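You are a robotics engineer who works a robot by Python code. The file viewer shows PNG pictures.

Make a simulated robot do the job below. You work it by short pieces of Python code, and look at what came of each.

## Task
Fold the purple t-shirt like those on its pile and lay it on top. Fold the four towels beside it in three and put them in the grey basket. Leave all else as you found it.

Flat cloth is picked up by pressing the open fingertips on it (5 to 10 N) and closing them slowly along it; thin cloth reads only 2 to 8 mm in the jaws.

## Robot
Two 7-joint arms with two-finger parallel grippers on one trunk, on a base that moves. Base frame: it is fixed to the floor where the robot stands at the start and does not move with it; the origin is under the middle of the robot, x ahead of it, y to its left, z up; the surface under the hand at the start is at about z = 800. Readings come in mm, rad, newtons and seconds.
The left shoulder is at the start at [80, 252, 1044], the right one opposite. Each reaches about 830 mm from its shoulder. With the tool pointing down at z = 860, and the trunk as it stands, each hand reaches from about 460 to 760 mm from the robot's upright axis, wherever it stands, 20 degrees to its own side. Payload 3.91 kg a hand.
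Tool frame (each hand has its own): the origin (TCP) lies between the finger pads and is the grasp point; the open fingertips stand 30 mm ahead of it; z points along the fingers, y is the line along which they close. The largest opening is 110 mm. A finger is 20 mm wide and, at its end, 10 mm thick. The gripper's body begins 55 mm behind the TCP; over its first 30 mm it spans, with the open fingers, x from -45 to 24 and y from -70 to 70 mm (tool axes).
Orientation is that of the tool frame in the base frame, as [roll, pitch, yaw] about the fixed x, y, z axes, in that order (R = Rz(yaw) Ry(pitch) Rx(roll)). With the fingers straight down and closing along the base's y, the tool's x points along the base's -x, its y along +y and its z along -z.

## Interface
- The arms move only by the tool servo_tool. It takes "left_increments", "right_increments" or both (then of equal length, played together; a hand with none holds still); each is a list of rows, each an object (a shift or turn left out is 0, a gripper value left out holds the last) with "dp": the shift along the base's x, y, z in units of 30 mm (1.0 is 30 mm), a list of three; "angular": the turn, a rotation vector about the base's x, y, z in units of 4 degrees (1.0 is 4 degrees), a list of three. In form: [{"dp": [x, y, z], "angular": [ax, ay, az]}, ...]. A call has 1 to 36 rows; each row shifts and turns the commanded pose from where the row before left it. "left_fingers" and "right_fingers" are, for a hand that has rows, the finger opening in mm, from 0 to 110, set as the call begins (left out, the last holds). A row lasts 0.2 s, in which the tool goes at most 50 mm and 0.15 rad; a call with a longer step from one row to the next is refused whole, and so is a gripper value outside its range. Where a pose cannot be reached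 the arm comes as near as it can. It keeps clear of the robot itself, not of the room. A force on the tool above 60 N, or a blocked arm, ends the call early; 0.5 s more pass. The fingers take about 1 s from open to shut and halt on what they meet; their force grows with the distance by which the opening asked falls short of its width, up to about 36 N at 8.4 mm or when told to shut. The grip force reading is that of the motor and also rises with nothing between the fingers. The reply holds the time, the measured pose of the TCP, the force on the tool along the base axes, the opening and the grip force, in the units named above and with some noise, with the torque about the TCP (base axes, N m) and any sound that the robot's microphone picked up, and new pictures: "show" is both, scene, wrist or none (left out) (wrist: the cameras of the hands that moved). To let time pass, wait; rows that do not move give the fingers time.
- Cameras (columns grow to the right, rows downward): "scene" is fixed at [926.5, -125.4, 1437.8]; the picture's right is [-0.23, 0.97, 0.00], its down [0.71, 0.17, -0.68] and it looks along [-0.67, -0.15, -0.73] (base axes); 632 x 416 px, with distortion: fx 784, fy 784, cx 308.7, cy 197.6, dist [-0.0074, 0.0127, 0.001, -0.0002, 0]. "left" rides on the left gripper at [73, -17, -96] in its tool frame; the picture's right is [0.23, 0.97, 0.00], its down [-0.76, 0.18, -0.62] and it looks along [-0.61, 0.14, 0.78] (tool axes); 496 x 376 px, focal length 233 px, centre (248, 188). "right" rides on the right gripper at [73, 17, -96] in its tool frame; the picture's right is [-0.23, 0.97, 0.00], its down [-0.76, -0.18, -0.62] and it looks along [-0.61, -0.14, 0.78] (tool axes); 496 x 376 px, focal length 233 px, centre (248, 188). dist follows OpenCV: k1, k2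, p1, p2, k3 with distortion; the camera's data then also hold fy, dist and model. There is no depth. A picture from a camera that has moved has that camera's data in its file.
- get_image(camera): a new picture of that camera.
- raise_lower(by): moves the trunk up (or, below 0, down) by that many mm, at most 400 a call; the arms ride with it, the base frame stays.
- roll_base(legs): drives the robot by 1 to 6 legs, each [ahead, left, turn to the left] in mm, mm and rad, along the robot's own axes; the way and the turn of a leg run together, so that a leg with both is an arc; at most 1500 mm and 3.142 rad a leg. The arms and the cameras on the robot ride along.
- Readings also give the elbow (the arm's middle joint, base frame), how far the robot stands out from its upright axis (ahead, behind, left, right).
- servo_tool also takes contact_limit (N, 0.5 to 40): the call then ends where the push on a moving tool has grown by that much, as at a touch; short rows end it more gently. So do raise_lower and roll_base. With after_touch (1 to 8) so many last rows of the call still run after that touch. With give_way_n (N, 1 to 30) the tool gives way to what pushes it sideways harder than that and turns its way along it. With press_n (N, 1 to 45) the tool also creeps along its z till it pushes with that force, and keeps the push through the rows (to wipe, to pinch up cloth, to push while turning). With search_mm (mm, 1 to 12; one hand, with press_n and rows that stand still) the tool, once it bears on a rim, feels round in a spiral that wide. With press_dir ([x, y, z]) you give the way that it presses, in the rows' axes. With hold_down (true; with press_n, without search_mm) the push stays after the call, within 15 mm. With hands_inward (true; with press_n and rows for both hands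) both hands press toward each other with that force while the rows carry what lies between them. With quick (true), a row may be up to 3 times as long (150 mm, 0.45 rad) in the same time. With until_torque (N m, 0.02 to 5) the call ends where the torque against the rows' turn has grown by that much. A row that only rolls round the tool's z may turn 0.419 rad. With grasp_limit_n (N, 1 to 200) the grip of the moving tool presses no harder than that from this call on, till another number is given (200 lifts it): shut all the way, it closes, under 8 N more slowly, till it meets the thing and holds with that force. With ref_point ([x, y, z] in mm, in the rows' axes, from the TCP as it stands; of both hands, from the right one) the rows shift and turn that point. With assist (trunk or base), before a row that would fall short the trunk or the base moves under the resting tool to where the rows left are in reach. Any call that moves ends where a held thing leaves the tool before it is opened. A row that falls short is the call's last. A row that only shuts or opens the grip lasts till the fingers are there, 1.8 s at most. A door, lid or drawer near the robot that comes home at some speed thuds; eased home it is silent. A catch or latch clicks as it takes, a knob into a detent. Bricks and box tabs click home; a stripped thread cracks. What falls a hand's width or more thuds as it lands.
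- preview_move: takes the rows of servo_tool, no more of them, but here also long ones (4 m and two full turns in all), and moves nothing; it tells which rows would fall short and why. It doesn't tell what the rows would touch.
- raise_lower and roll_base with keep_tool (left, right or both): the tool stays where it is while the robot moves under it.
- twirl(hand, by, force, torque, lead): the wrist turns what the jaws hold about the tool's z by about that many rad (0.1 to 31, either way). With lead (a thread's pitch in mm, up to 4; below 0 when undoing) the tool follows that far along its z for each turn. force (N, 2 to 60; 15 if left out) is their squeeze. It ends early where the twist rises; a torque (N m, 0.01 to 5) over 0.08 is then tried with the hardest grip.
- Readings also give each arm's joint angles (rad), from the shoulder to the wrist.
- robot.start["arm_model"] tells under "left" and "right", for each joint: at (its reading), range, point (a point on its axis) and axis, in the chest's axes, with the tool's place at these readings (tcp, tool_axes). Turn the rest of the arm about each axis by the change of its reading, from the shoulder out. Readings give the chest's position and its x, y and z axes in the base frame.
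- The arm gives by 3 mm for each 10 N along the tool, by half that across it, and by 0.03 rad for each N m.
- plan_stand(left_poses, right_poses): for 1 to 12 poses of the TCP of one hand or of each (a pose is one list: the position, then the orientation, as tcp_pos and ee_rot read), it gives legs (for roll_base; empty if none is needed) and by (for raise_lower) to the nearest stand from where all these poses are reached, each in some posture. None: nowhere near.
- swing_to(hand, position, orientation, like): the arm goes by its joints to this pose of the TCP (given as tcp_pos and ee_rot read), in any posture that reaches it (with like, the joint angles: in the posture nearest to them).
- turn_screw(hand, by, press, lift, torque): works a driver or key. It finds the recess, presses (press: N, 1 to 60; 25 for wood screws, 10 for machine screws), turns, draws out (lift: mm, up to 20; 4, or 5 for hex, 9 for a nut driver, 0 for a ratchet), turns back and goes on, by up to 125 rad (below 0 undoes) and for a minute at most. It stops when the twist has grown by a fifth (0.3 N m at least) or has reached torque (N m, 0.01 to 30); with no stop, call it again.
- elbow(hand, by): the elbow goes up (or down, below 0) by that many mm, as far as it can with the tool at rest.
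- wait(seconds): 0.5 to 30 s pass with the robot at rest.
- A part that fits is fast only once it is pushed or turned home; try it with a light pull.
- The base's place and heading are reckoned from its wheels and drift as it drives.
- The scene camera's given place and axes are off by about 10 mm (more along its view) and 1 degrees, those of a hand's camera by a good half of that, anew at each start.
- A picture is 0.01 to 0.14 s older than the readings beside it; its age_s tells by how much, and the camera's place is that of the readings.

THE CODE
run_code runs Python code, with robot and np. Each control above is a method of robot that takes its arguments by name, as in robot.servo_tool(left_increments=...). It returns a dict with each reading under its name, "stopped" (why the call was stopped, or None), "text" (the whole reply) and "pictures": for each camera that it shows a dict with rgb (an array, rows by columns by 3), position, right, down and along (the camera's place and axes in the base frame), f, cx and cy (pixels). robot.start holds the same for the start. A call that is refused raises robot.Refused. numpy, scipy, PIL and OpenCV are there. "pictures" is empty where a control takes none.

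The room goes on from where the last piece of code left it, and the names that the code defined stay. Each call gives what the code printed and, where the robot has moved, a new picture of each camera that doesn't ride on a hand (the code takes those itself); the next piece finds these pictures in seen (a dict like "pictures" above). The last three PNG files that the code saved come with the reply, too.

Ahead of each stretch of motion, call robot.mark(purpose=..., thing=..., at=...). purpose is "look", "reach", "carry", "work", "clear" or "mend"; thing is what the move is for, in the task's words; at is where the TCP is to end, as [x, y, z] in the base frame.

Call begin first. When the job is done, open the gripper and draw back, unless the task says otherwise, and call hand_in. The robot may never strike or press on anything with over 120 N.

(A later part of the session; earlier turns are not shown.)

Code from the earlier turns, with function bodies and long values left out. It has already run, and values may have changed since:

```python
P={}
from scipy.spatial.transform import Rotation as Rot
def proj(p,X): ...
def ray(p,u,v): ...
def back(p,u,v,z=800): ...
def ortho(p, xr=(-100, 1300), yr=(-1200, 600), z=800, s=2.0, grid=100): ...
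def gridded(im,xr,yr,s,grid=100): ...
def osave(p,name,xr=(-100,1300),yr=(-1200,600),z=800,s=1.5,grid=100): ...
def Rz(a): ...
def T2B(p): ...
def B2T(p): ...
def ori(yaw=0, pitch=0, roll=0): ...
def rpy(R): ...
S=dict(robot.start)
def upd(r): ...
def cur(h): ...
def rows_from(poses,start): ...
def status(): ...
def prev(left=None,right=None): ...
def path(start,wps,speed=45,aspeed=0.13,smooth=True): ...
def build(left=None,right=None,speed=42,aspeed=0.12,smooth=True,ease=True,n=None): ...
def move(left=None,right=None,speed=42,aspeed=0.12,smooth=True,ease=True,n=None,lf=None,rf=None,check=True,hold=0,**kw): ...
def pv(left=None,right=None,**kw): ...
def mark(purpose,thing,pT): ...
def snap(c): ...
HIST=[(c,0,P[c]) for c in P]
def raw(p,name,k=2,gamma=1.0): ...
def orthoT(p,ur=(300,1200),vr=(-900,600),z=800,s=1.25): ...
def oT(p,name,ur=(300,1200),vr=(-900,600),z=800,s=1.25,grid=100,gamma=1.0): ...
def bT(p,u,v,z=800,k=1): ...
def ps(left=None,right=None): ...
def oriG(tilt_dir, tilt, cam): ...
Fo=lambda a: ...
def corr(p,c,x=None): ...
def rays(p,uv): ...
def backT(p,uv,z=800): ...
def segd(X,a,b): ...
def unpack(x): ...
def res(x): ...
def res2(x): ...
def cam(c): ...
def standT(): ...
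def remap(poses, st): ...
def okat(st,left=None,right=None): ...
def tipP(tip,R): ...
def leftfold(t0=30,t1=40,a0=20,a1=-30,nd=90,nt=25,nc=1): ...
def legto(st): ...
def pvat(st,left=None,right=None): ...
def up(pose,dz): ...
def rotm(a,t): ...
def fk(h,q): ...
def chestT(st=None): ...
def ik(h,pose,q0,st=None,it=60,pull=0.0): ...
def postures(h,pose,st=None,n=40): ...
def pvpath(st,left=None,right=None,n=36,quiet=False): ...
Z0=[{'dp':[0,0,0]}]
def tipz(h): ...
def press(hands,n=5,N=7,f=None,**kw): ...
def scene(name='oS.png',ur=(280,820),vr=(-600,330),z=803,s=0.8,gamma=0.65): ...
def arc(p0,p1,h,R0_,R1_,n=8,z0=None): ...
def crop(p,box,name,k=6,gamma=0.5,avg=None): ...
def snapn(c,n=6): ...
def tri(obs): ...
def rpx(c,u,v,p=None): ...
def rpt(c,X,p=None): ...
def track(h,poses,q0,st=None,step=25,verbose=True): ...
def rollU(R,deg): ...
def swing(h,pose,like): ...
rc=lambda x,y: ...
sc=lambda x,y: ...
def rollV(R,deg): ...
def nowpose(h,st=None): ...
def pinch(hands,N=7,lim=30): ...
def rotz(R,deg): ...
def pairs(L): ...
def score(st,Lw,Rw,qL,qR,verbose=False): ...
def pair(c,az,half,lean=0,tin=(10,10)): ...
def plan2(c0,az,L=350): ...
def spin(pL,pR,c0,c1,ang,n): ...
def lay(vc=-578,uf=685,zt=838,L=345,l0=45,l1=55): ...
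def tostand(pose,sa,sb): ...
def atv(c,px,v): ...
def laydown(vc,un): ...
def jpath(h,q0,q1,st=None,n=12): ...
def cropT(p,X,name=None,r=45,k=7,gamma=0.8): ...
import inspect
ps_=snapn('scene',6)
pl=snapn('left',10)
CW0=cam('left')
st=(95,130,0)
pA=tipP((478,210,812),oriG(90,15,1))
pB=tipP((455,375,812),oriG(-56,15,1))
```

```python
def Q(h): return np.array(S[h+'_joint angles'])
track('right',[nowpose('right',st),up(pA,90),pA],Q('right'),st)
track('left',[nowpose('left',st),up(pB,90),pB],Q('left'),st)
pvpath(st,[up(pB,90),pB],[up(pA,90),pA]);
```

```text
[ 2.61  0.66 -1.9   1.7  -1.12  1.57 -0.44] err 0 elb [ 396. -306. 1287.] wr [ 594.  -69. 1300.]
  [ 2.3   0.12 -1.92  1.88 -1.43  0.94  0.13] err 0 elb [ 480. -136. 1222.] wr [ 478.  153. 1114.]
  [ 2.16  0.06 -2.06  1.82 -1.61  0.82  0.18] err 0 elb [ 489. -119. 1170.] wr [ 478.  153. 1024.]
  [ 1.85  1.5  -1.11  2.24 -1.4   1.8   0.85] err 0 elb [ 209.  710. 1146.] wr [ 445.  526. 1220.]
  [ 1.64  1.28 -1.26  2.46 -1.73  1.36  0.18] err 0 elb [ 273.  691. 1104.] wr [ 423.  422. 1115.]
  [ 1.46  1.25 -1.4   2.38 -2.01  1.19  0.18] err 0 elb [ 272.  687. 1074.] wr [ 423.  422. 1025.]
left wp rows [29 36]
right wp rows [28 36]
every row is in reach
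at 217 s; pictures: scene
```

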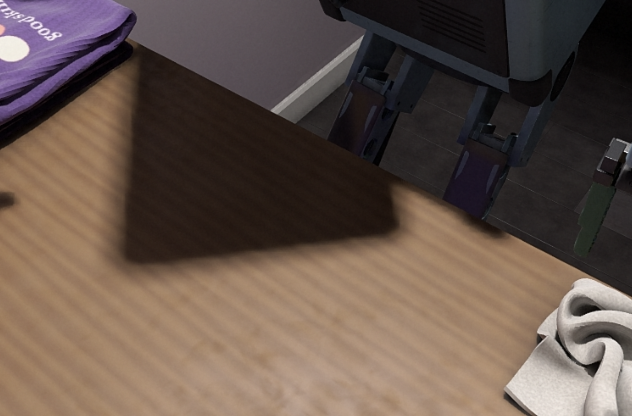

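```python
L=[(i,c,round(t,1),B2T(p['position']).round(0),B2T(p['along']).round(2)) for i,(c,t,p) in enumerate(HIST) if c=='left']
for l in L: print(l)
raw(robot.start['pictures']['left'],'a.png',2,0.6)
```

```text
(1, 'left', 0, array([ 351.,   80., 1124.]), array([ 0.5 ,  0.36, -0.78]))
(3, 'left', 2.1, array([ 412.,  243., 1287.]), array([ 0.65,  0.14, -0.75]))
(6, 'left', 3.9, array([ 414.,  245., 1385.]), array([ 0.65,  0.14, -0.75]))
(9, 'left', 7.0, array([ 556., -130., 1386.]), array([ 0.44, -0.5 , -0.75]))
(12, 'left', 21.6, array([ 876.,  250., 1016.]), array([-0.24, -0.23, -0.94]))
(15, 'left', 27.4, array([881., 254., 950.]), array([-0.23, -0.24, -0.94]))
(19, 'left', 31.7, array([ 894., -112.,  964.]), array([-0.25, -0.05, -0.97]))
(21, 'left', 31.7, array([ 894., -112.,  964.]), array([-0.25, -0.05, -0.97]))
(24, 'left', 35.9, array([894., -92., 971.]), array([-0.26, -0.05, -0.97]))
(27, 'left', 39.4, array([ 842., -106., 1221.]), array([-0.41,  0.01, -0.91]))
at 217 s; pictures: a.png
```

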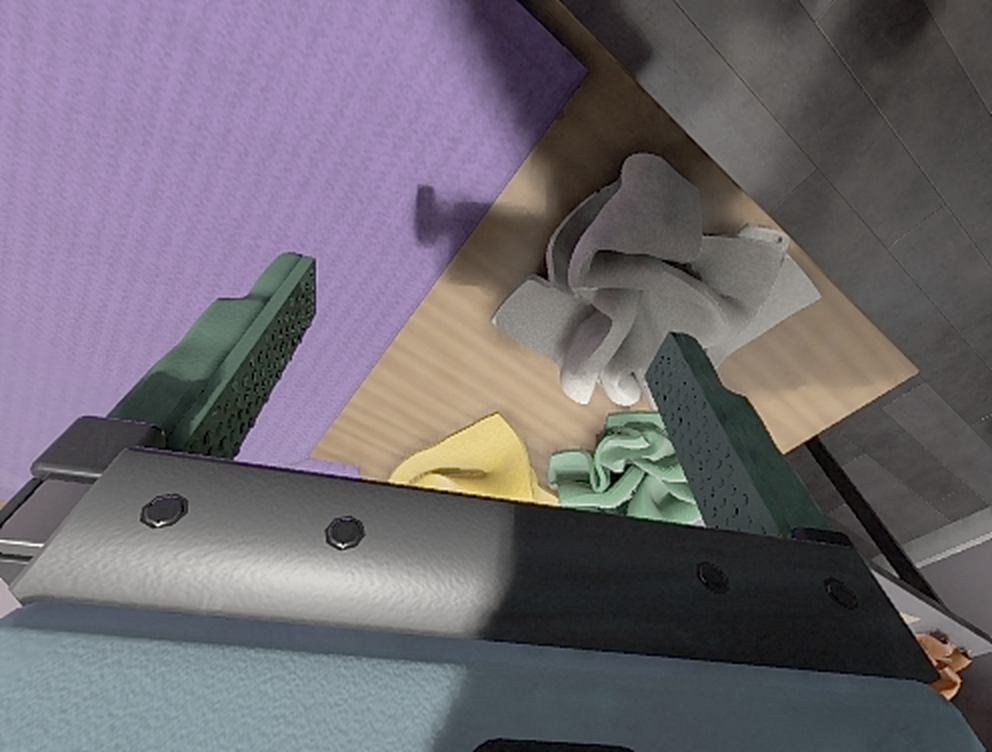

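```python
raw(HIST[6][2],'a.png',2.4,0.6); raw(HIST[3][2],'b.png',2.4,0.6)
```

```text
at 217 s; pictures: a.png, b.png
```

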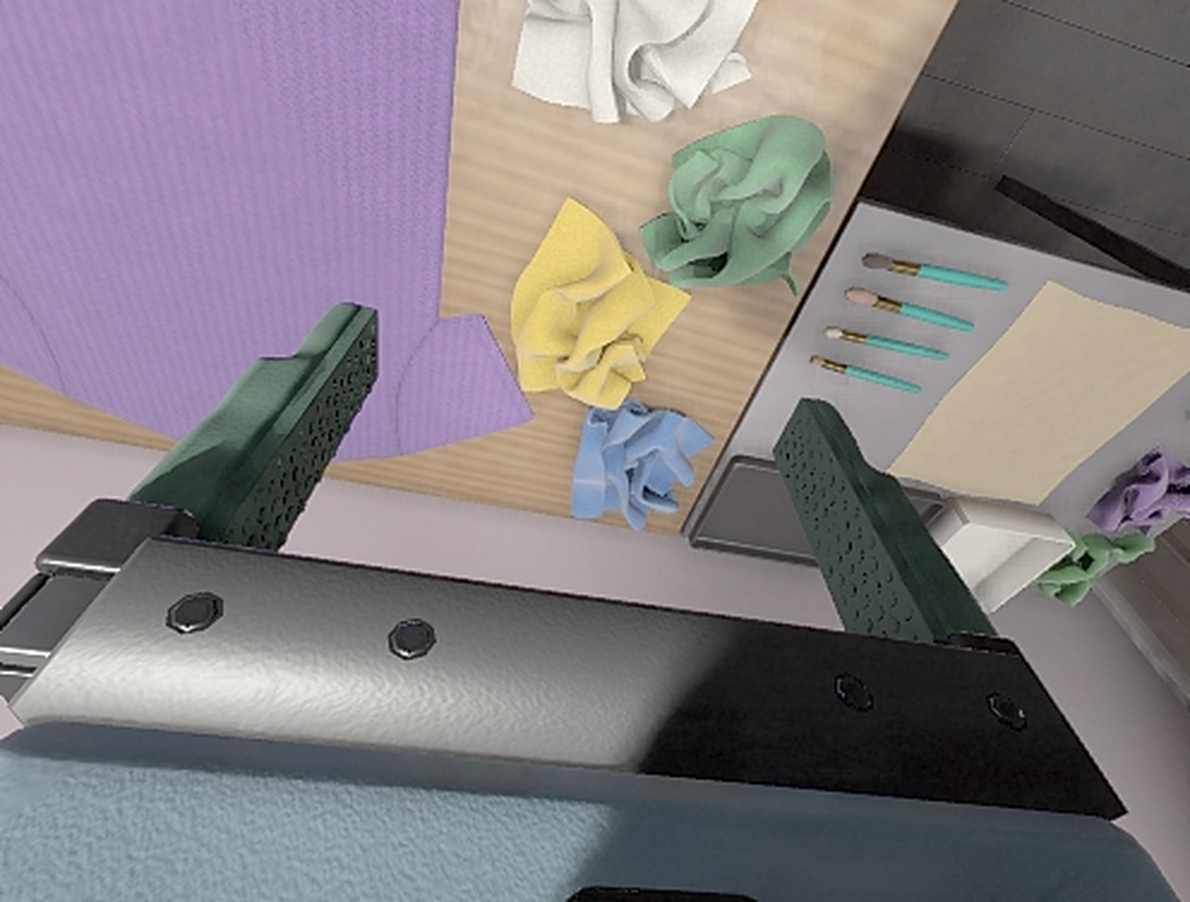

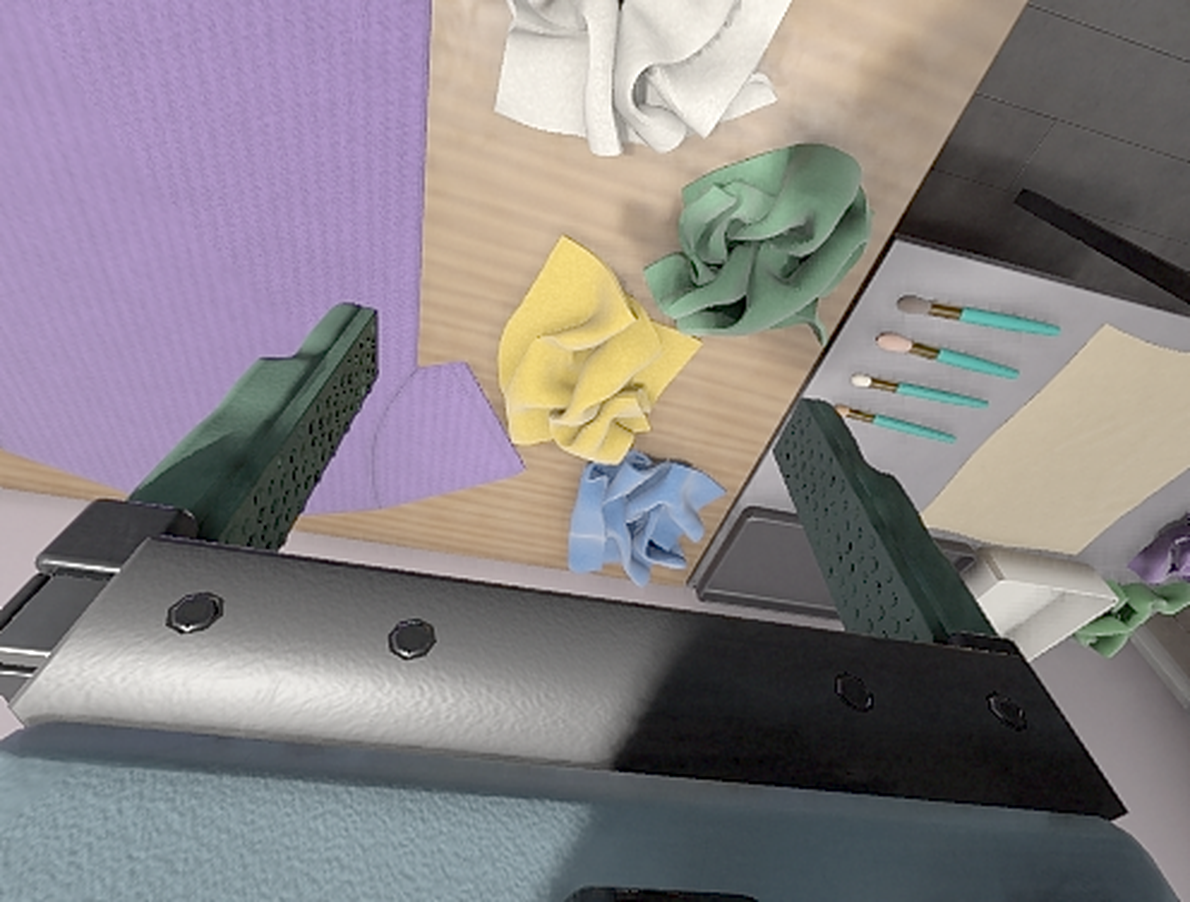

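```python
mark('reach','white towel',(478,210,842))
upd(robot.roll_base(legs=[legto((95,130,0))])); print(S['stopped'],standT())
snapn('left',6); CW1=cam('left'); raw(P['left'],'l0.png',2,1.0)
move([up(pB,85)],[up(pA,85)],lf=36,rf=42,speed=46)
status()
snapn('left',6); snapn('right',6); raw(P['left'],'l.png',2.4,1.2); raw(P['right'],'r.png',2.4,1.2)
```

```text
None (np.float64(95.40009457257487), np.float64(123.91848915938158), np.float64(0.23791351768857666))
t 223.0 stopped None base [136.9, 75.8, -0.406] trunk [-405.0, 110.0] out [460.0, 290.0, 630.0, 330.0]
left T [450.  380.9 926.5] F [0.4 0.2 0.2] w 35.7 g 0.1 q [1.613, 1.292, -1.243, 2.463, -1.749, 1.354, 0.175] elb [ 269.  689. 1102.]
right T [477.8 202.1 925.4] F [-0.3  0.2  0.1] w 41.9 g 0.1 q [2.285, 0.113, -1.913, 1.874, -1.45, 0.946, 0.133] elb [ 483. -137. 1215.]
at 223 s; pictures: scene, l0.png, l.png, r.png
```

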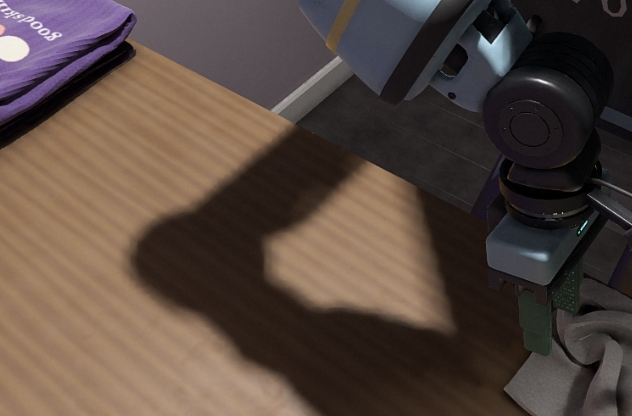

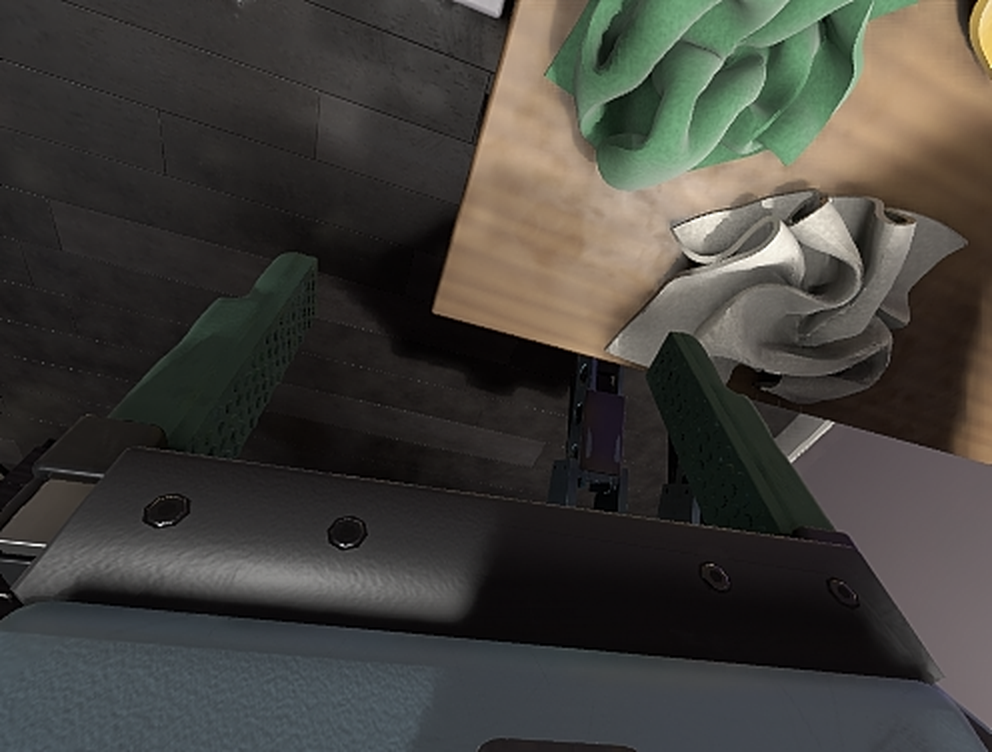

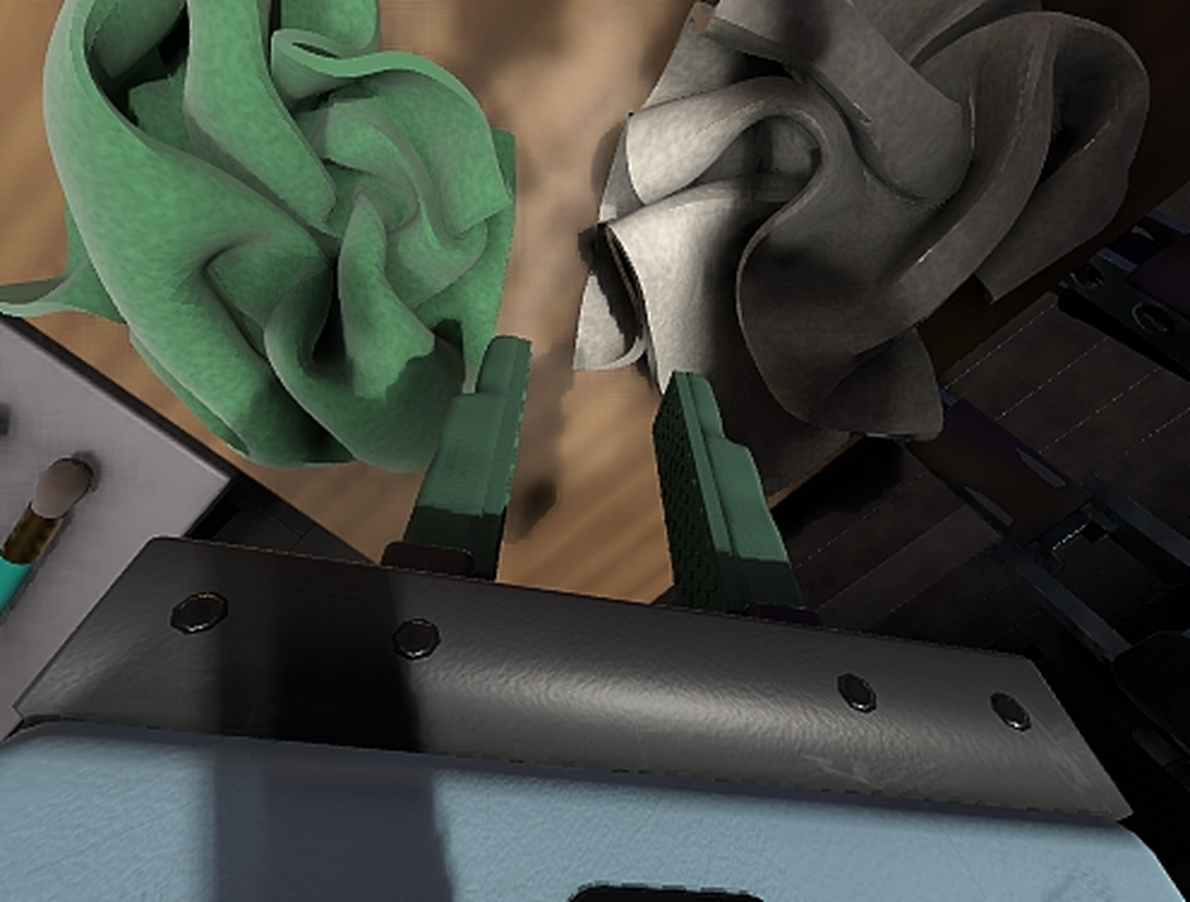

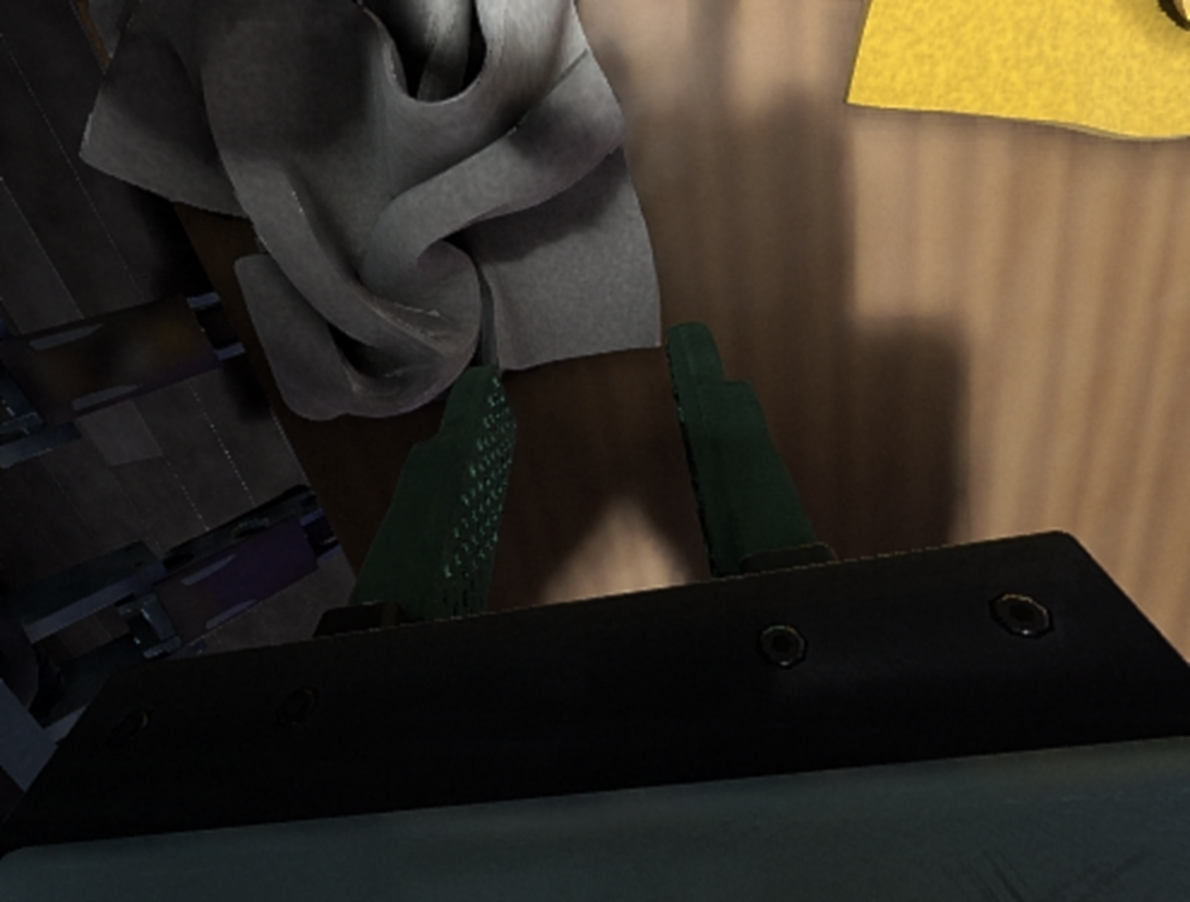

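```python
CW2=cam('left')
crop(CW1,(300,75,440,185),'a.png',k=8,gamma=0.9)
crop(CW2,(220,30,340,180),'b.png',k=7,gamma=0.8)
def show_pts(p,pts):
    for X in pts:
        print(np.round(X),np.round(proj(p,T2B(X)),1))
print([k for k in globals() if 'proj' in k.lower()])
```

```text
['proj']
at 223 s; pictures: a.png, b.png
```

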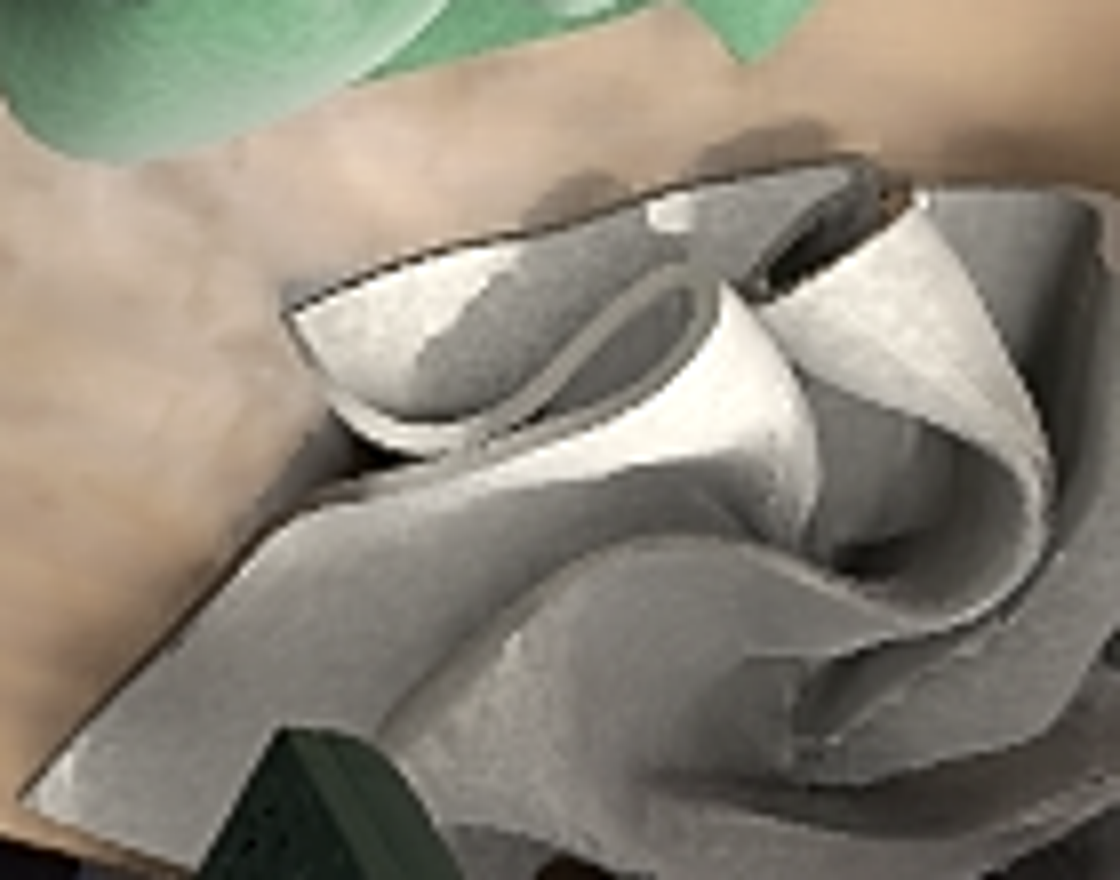

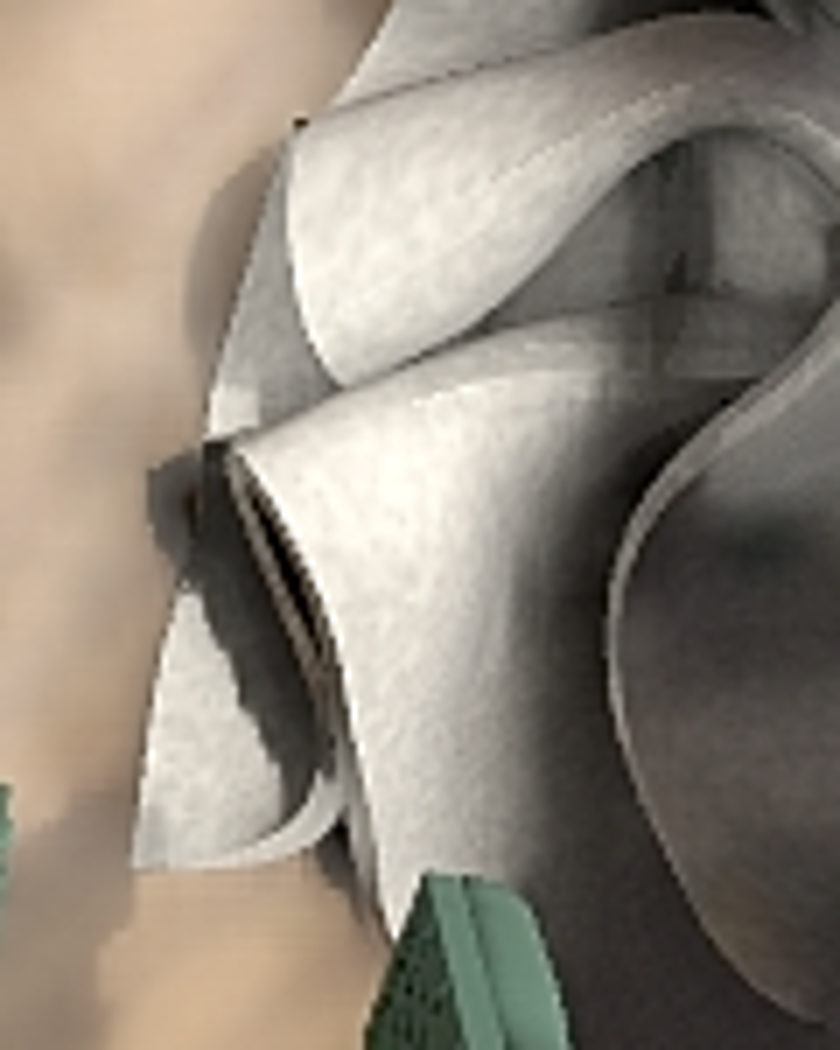

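```python
def c2(box,k,x,y): return (box[0]+(x+0.5)/k-0.5, box[1]+(y+0.5)/k-0.5)
b1=(300,75);b2=(220,30);b0=(130,35)
def t3(*obs): return tri([rpx('left',*xy,p=p) for p,xy in obs])
print('B',t3((CW1,c2(b1,8,287,312)),(CW2,c2(b2,7,135,865)),(CW0,c2(b0,7,92,258))))
print('pleat',t3((CW1,c2(b1,8,700,265)),(CW2,c2(b2,7,215,445)),(CW0,c2(b0,7,368,178))))
print('farpleat',t3((CW1,c2(b1,8,885,175)),(CW2,c2(b2,7,300,122)),(CW0,c2(b0,7,600,92))))
print('curl',t3((CW1,c2(b1,8,430,445)),(CW2,c2(b2,7,335,810)),(CW0,c2(b0,7,225,385))))
for z in (806,810,814): print(z,bT(CW2,*c2(b2,7,135,865),z=z).round(1),bT(CW2,*c2(b2,7,180,600),z=z).round(1),bT(CW2,*c2(b2,7,215,380),z=z).round(1),bT(CW2,*c2(b2,7,270,860),z=z).round(1))
CR=cam('right')
print('A',tri([rpx('right',660/2.4,346/2.4,p=CR),rpx('left',*c2(b0,7,1260,315),p=CW0),rpx('left',967/2,241/2,p=CW1)]))
oT(CR,'o.png',ur=(380,560),vr=(150,330),z=808,s=0.22,grid=20,gamma=0.7)
oT(CW2,'o2.png',ur=(380,560),vr=(280,460),z=808,s=0.22,grid=20,gamma=0.8)
```

```text
B (array([445.5, 390.7, 808.4]), [0.2, 1.9, 1.8])
pleat (array([479.1, 343.1, 831.5]), [0.7, 0.7, 1.1])
farpleat (array([498.5, 310.6, 812.9]), [0.5, 1.8, 2.2])
curl (array([436.4, 362.9, 825.6]), [0.4, 2.4, 2.1])
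806 [443.1 390.6 806. ] [465.7 359.8 806. ] [482.7 337.1 806. ] [429.6 375.7 806. ]
810 [444.  389.9 810. ] [466.2 359.7 810. ] [482.9 337.4 810. ] [430.7 375.4 810. ]
814 [444.8 389.3 814. ] [466.6 359.6 814. ] [483.  337.6 814. ] [431.8 375.  814. ]
A (array([503. , 192.8, 819.4]), [3.4, 1.8, 1.6])
at 223 s; pictures: o.png, o2.png
```

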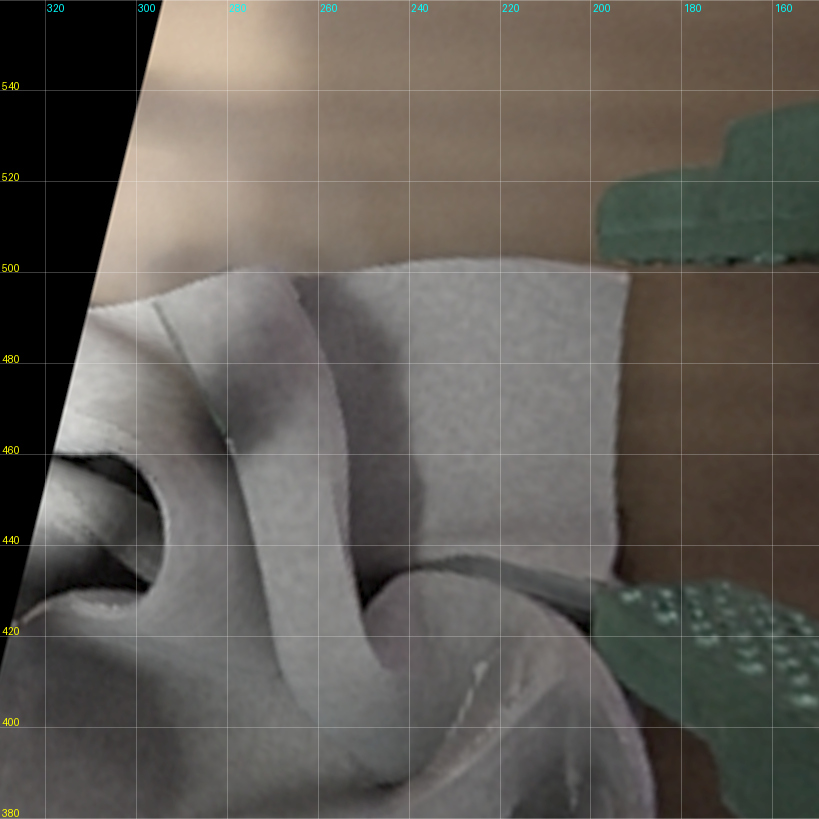

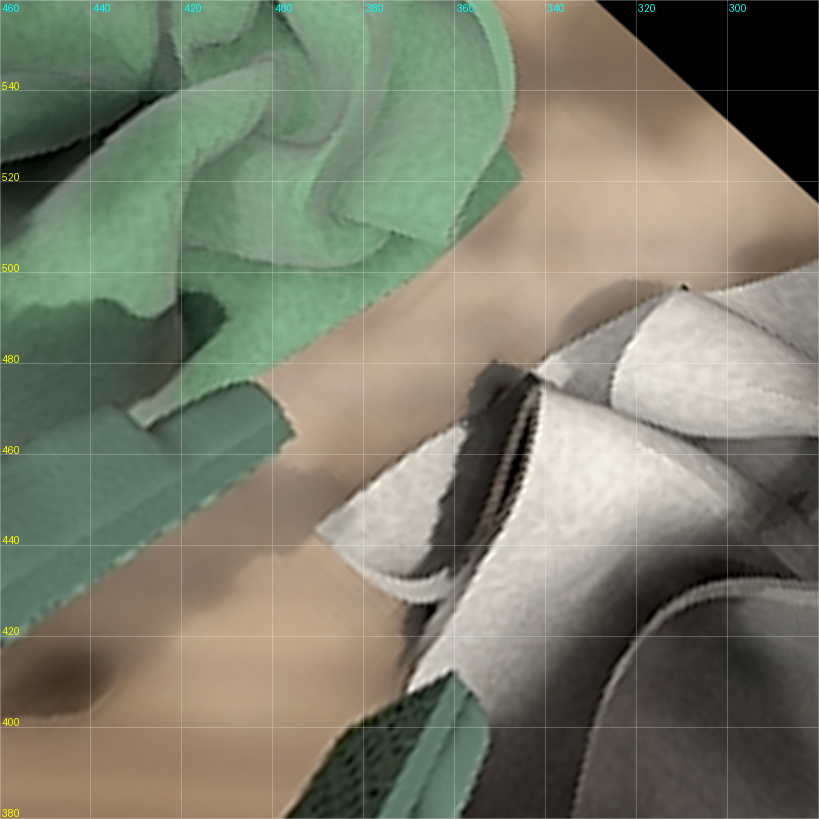

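```python
def leanAz(R,az,deg):
    a=np.radians(az); ax=T2B([np.sin(a),-np.cos(a),0]); return Rot.from_rotvec(ax*np.radians(deg)).as_matrix()@R
RB0=oriG(-54,14,1); RB1=leanAz(RB0,-144,10); print(B2T(RB1[:,2]).round(2),B2T(RB1[:,1]).round(2))
RA=oriG(90,13,1)
pB1=tipP((444.5,370.5,814),RB1); pB0=tipP((452,376,845),RB1)
pA1=tipP((473,215,815),RA)
mark('reach','white towel',pB1[0])
move([pB0,pB1],[up(pA1,30),pA1],lf=4,rf=38,speed=25)
snapn('left',4); raw(P['left'],'l0.png',2.4,0.9)
press(['left','right'],n=4,N=6)
snapn('left',4); snapn('right',4); raw(P['left'],'l.png',2.4,0.9); raw(P['right'],'r.png',2.4,0.7)
```

```text
[ 0.01 -0.29 -0.96] [-0.8  -0.58  0.17]
press None [('left', array([444. , 369.5, 808.5]), array([-0.3,  0.2,  5.3]), 3.6, 0.0), ('right', array([472.9, 214.9, 807.1]), array([-0.1,  0.5,  0.6]), 37.8, 0.0)]
at 226 s; pictures: scene, l0.png, l.png, r.png
```

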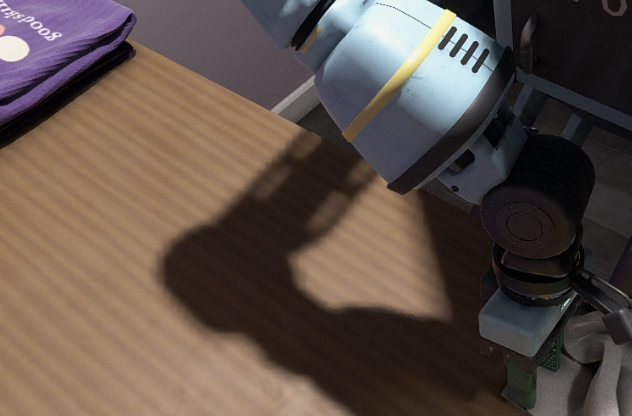

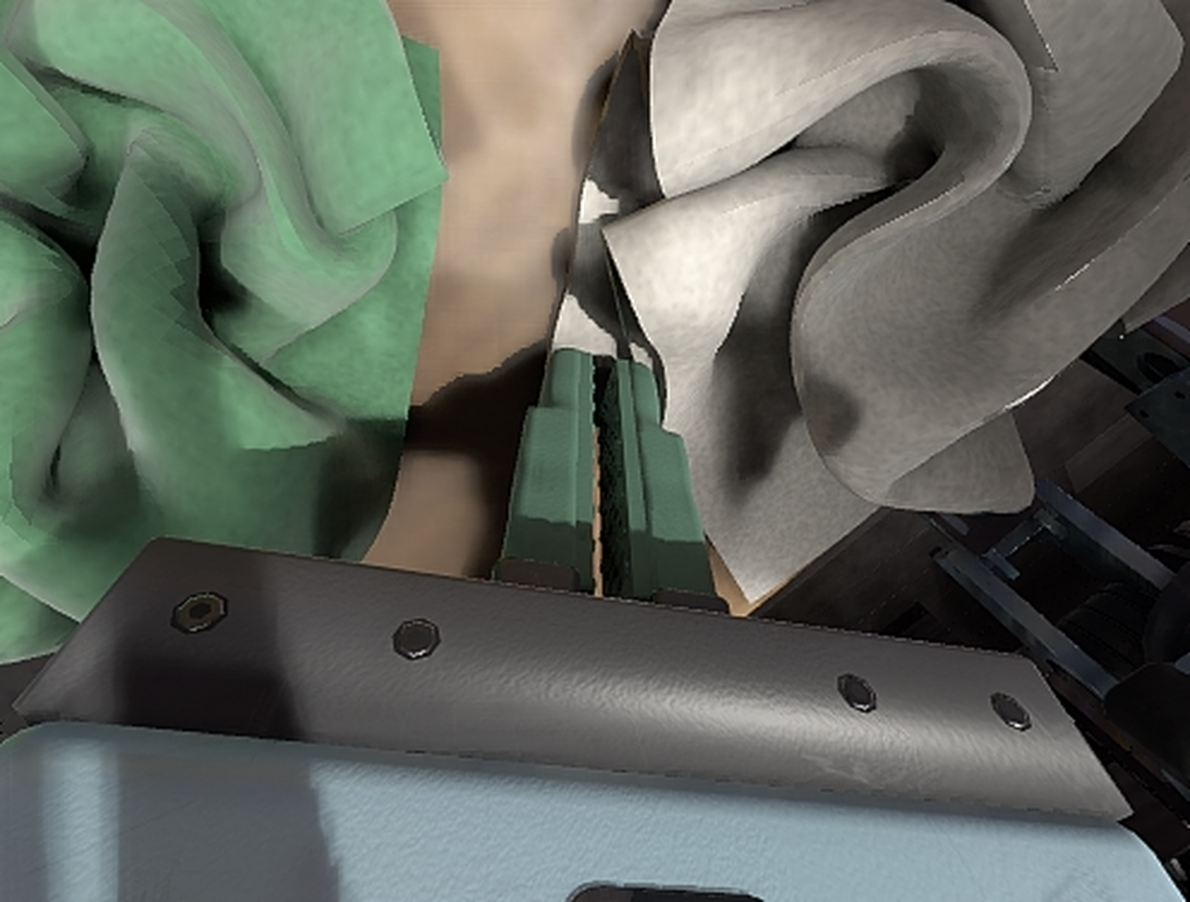

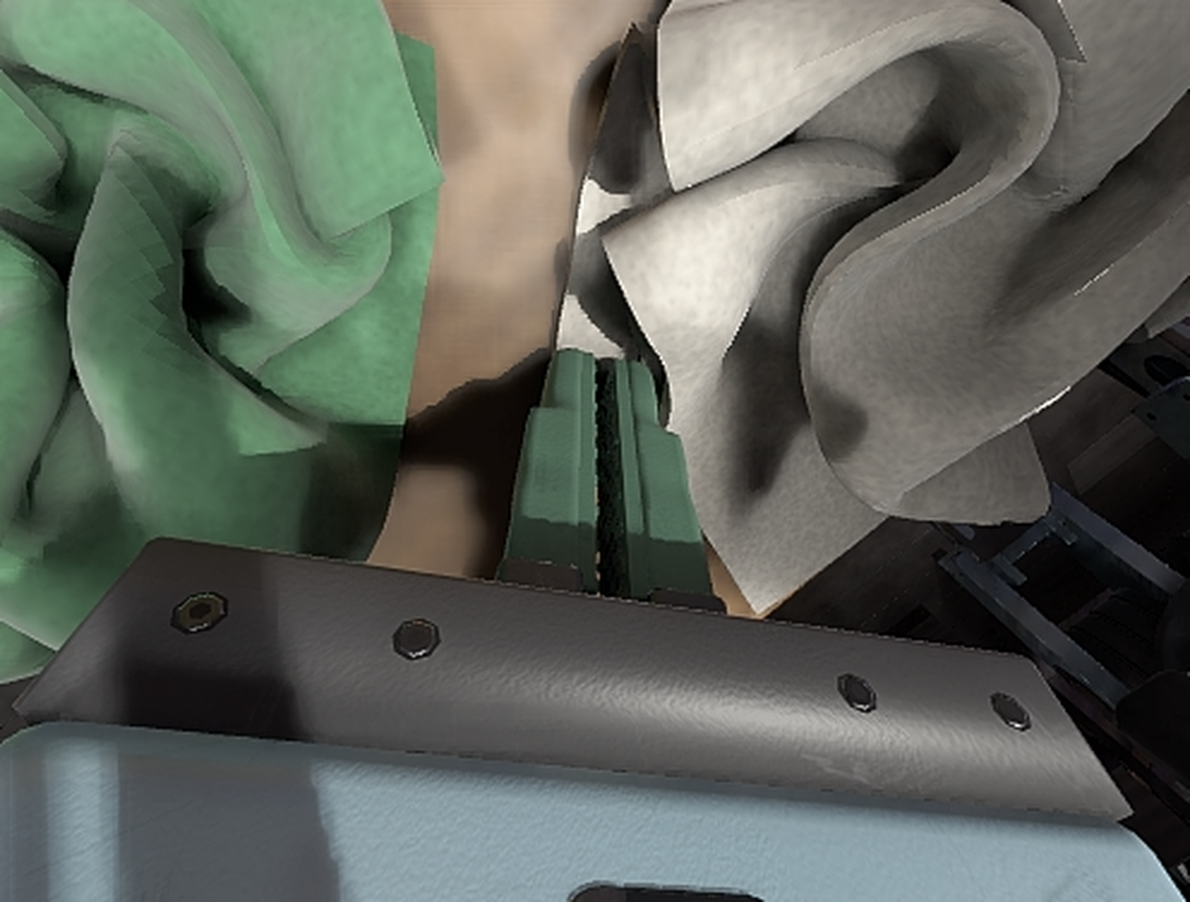

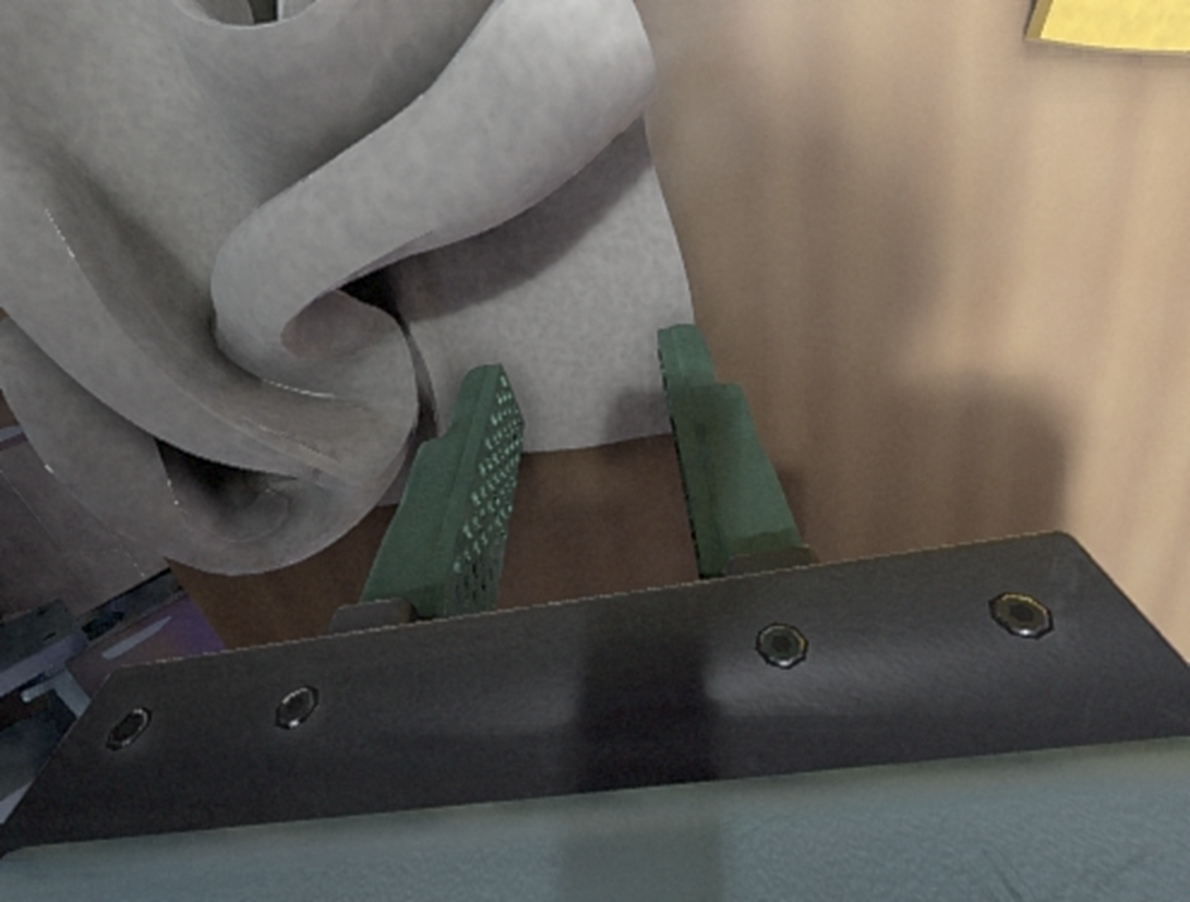

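```python
mark('work','white towel',B2T(S['left_tcp_pos']))
r=upd(robot.servo_tool(left_increments=Z0*3,right_increments=Z0*3,left_fingers=38,press_n=6,press_dir=[0,0,-1]))
print(r['stopped'],[(h,tipz(h).round(1),B2T(S[h+'_contact_force']).round(1),S[h+'_width']) for h in('left','right')])
snapn('left',4); snapn('right',4); raw(P['left'],'l.png',2.4,0.9); raw(P['right'],'r.png',2.4,0.7)
```

```text
None [('left', array([444.2, 369.7, 811.5]), array([-0.5, -1.3,  5.9]), 37.2), ('right', array([472.5, 214.4, 805.4]), array([0.4, 0.4, 5.3]), 37.7)]
at 228 s; pictures: scene, l.png, r.png
```

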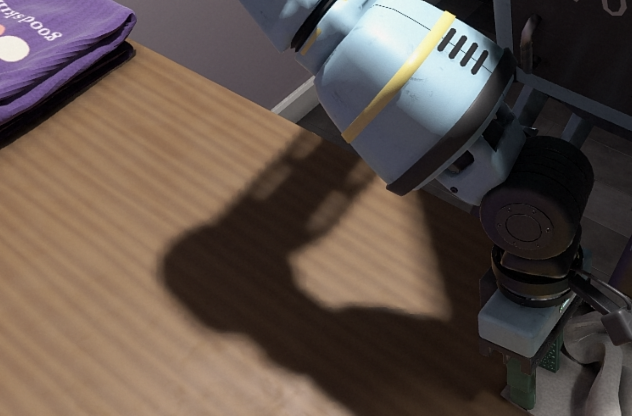

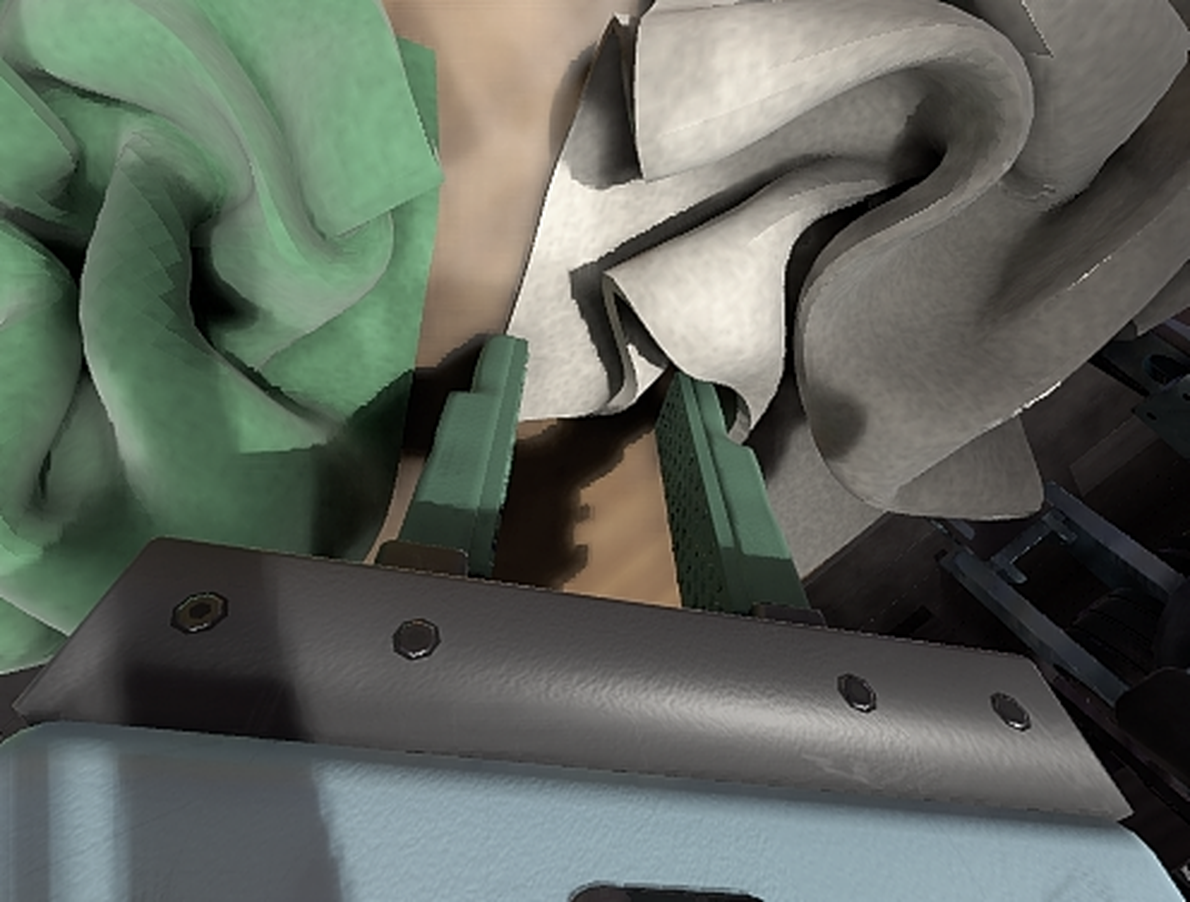

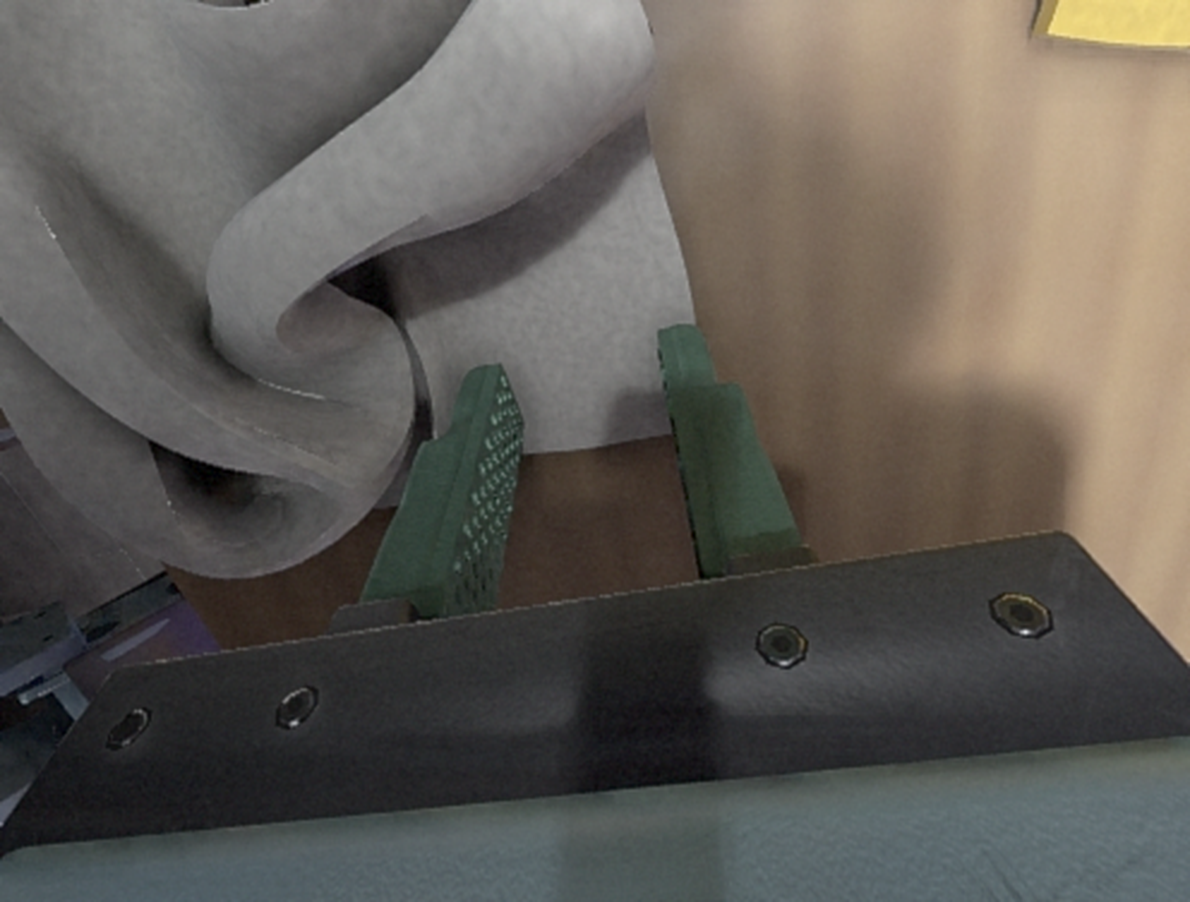

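```python
mark('work','white towel',(505,125,880))
press(['right'],n=6,N=8,f=0,grasp_limit_n=30)
if S['right_width']>0.5:
    move(None,[tipP((476,205,830),RA),tipP((505,135,850),RA)],speed=28)
    status()
snapn('left',4); snapn('right',4); raw(P['left'],'l.png',2.4,0.9); raw(P['right'],'r.png',2.4,0.7)
```

```text
press None [('right', array([471.9, 214.5, 805.5]), array([-2. ,  0.6,  6.7]), 4.1, 36.0)]
t 231.5 stopped None base [137.0, 75.8, -0.406] trunk [-405.0, 109.0] out [470.0, 290.0, 630.0, 380.0]
left T [444.2 379.3 840. ] F [-1.  -0.8  7. ] w 37.2 g 0.2 q [1.415, 1.257, -1.333, 2.3, -1.785, 1.169, 0.082] elb [ 267.  684. 1073.]
right T [506.  128.2 876.4] F [-0.4  0.6  0.1] w 4.1 g 35.7 q [2.232, 0.272, -2.044, 1.918, -1.529, 0.892, 0.021] elb [ 480. -191. 1196.]
at 232 s; pictures: scene, l.png, r.png
```

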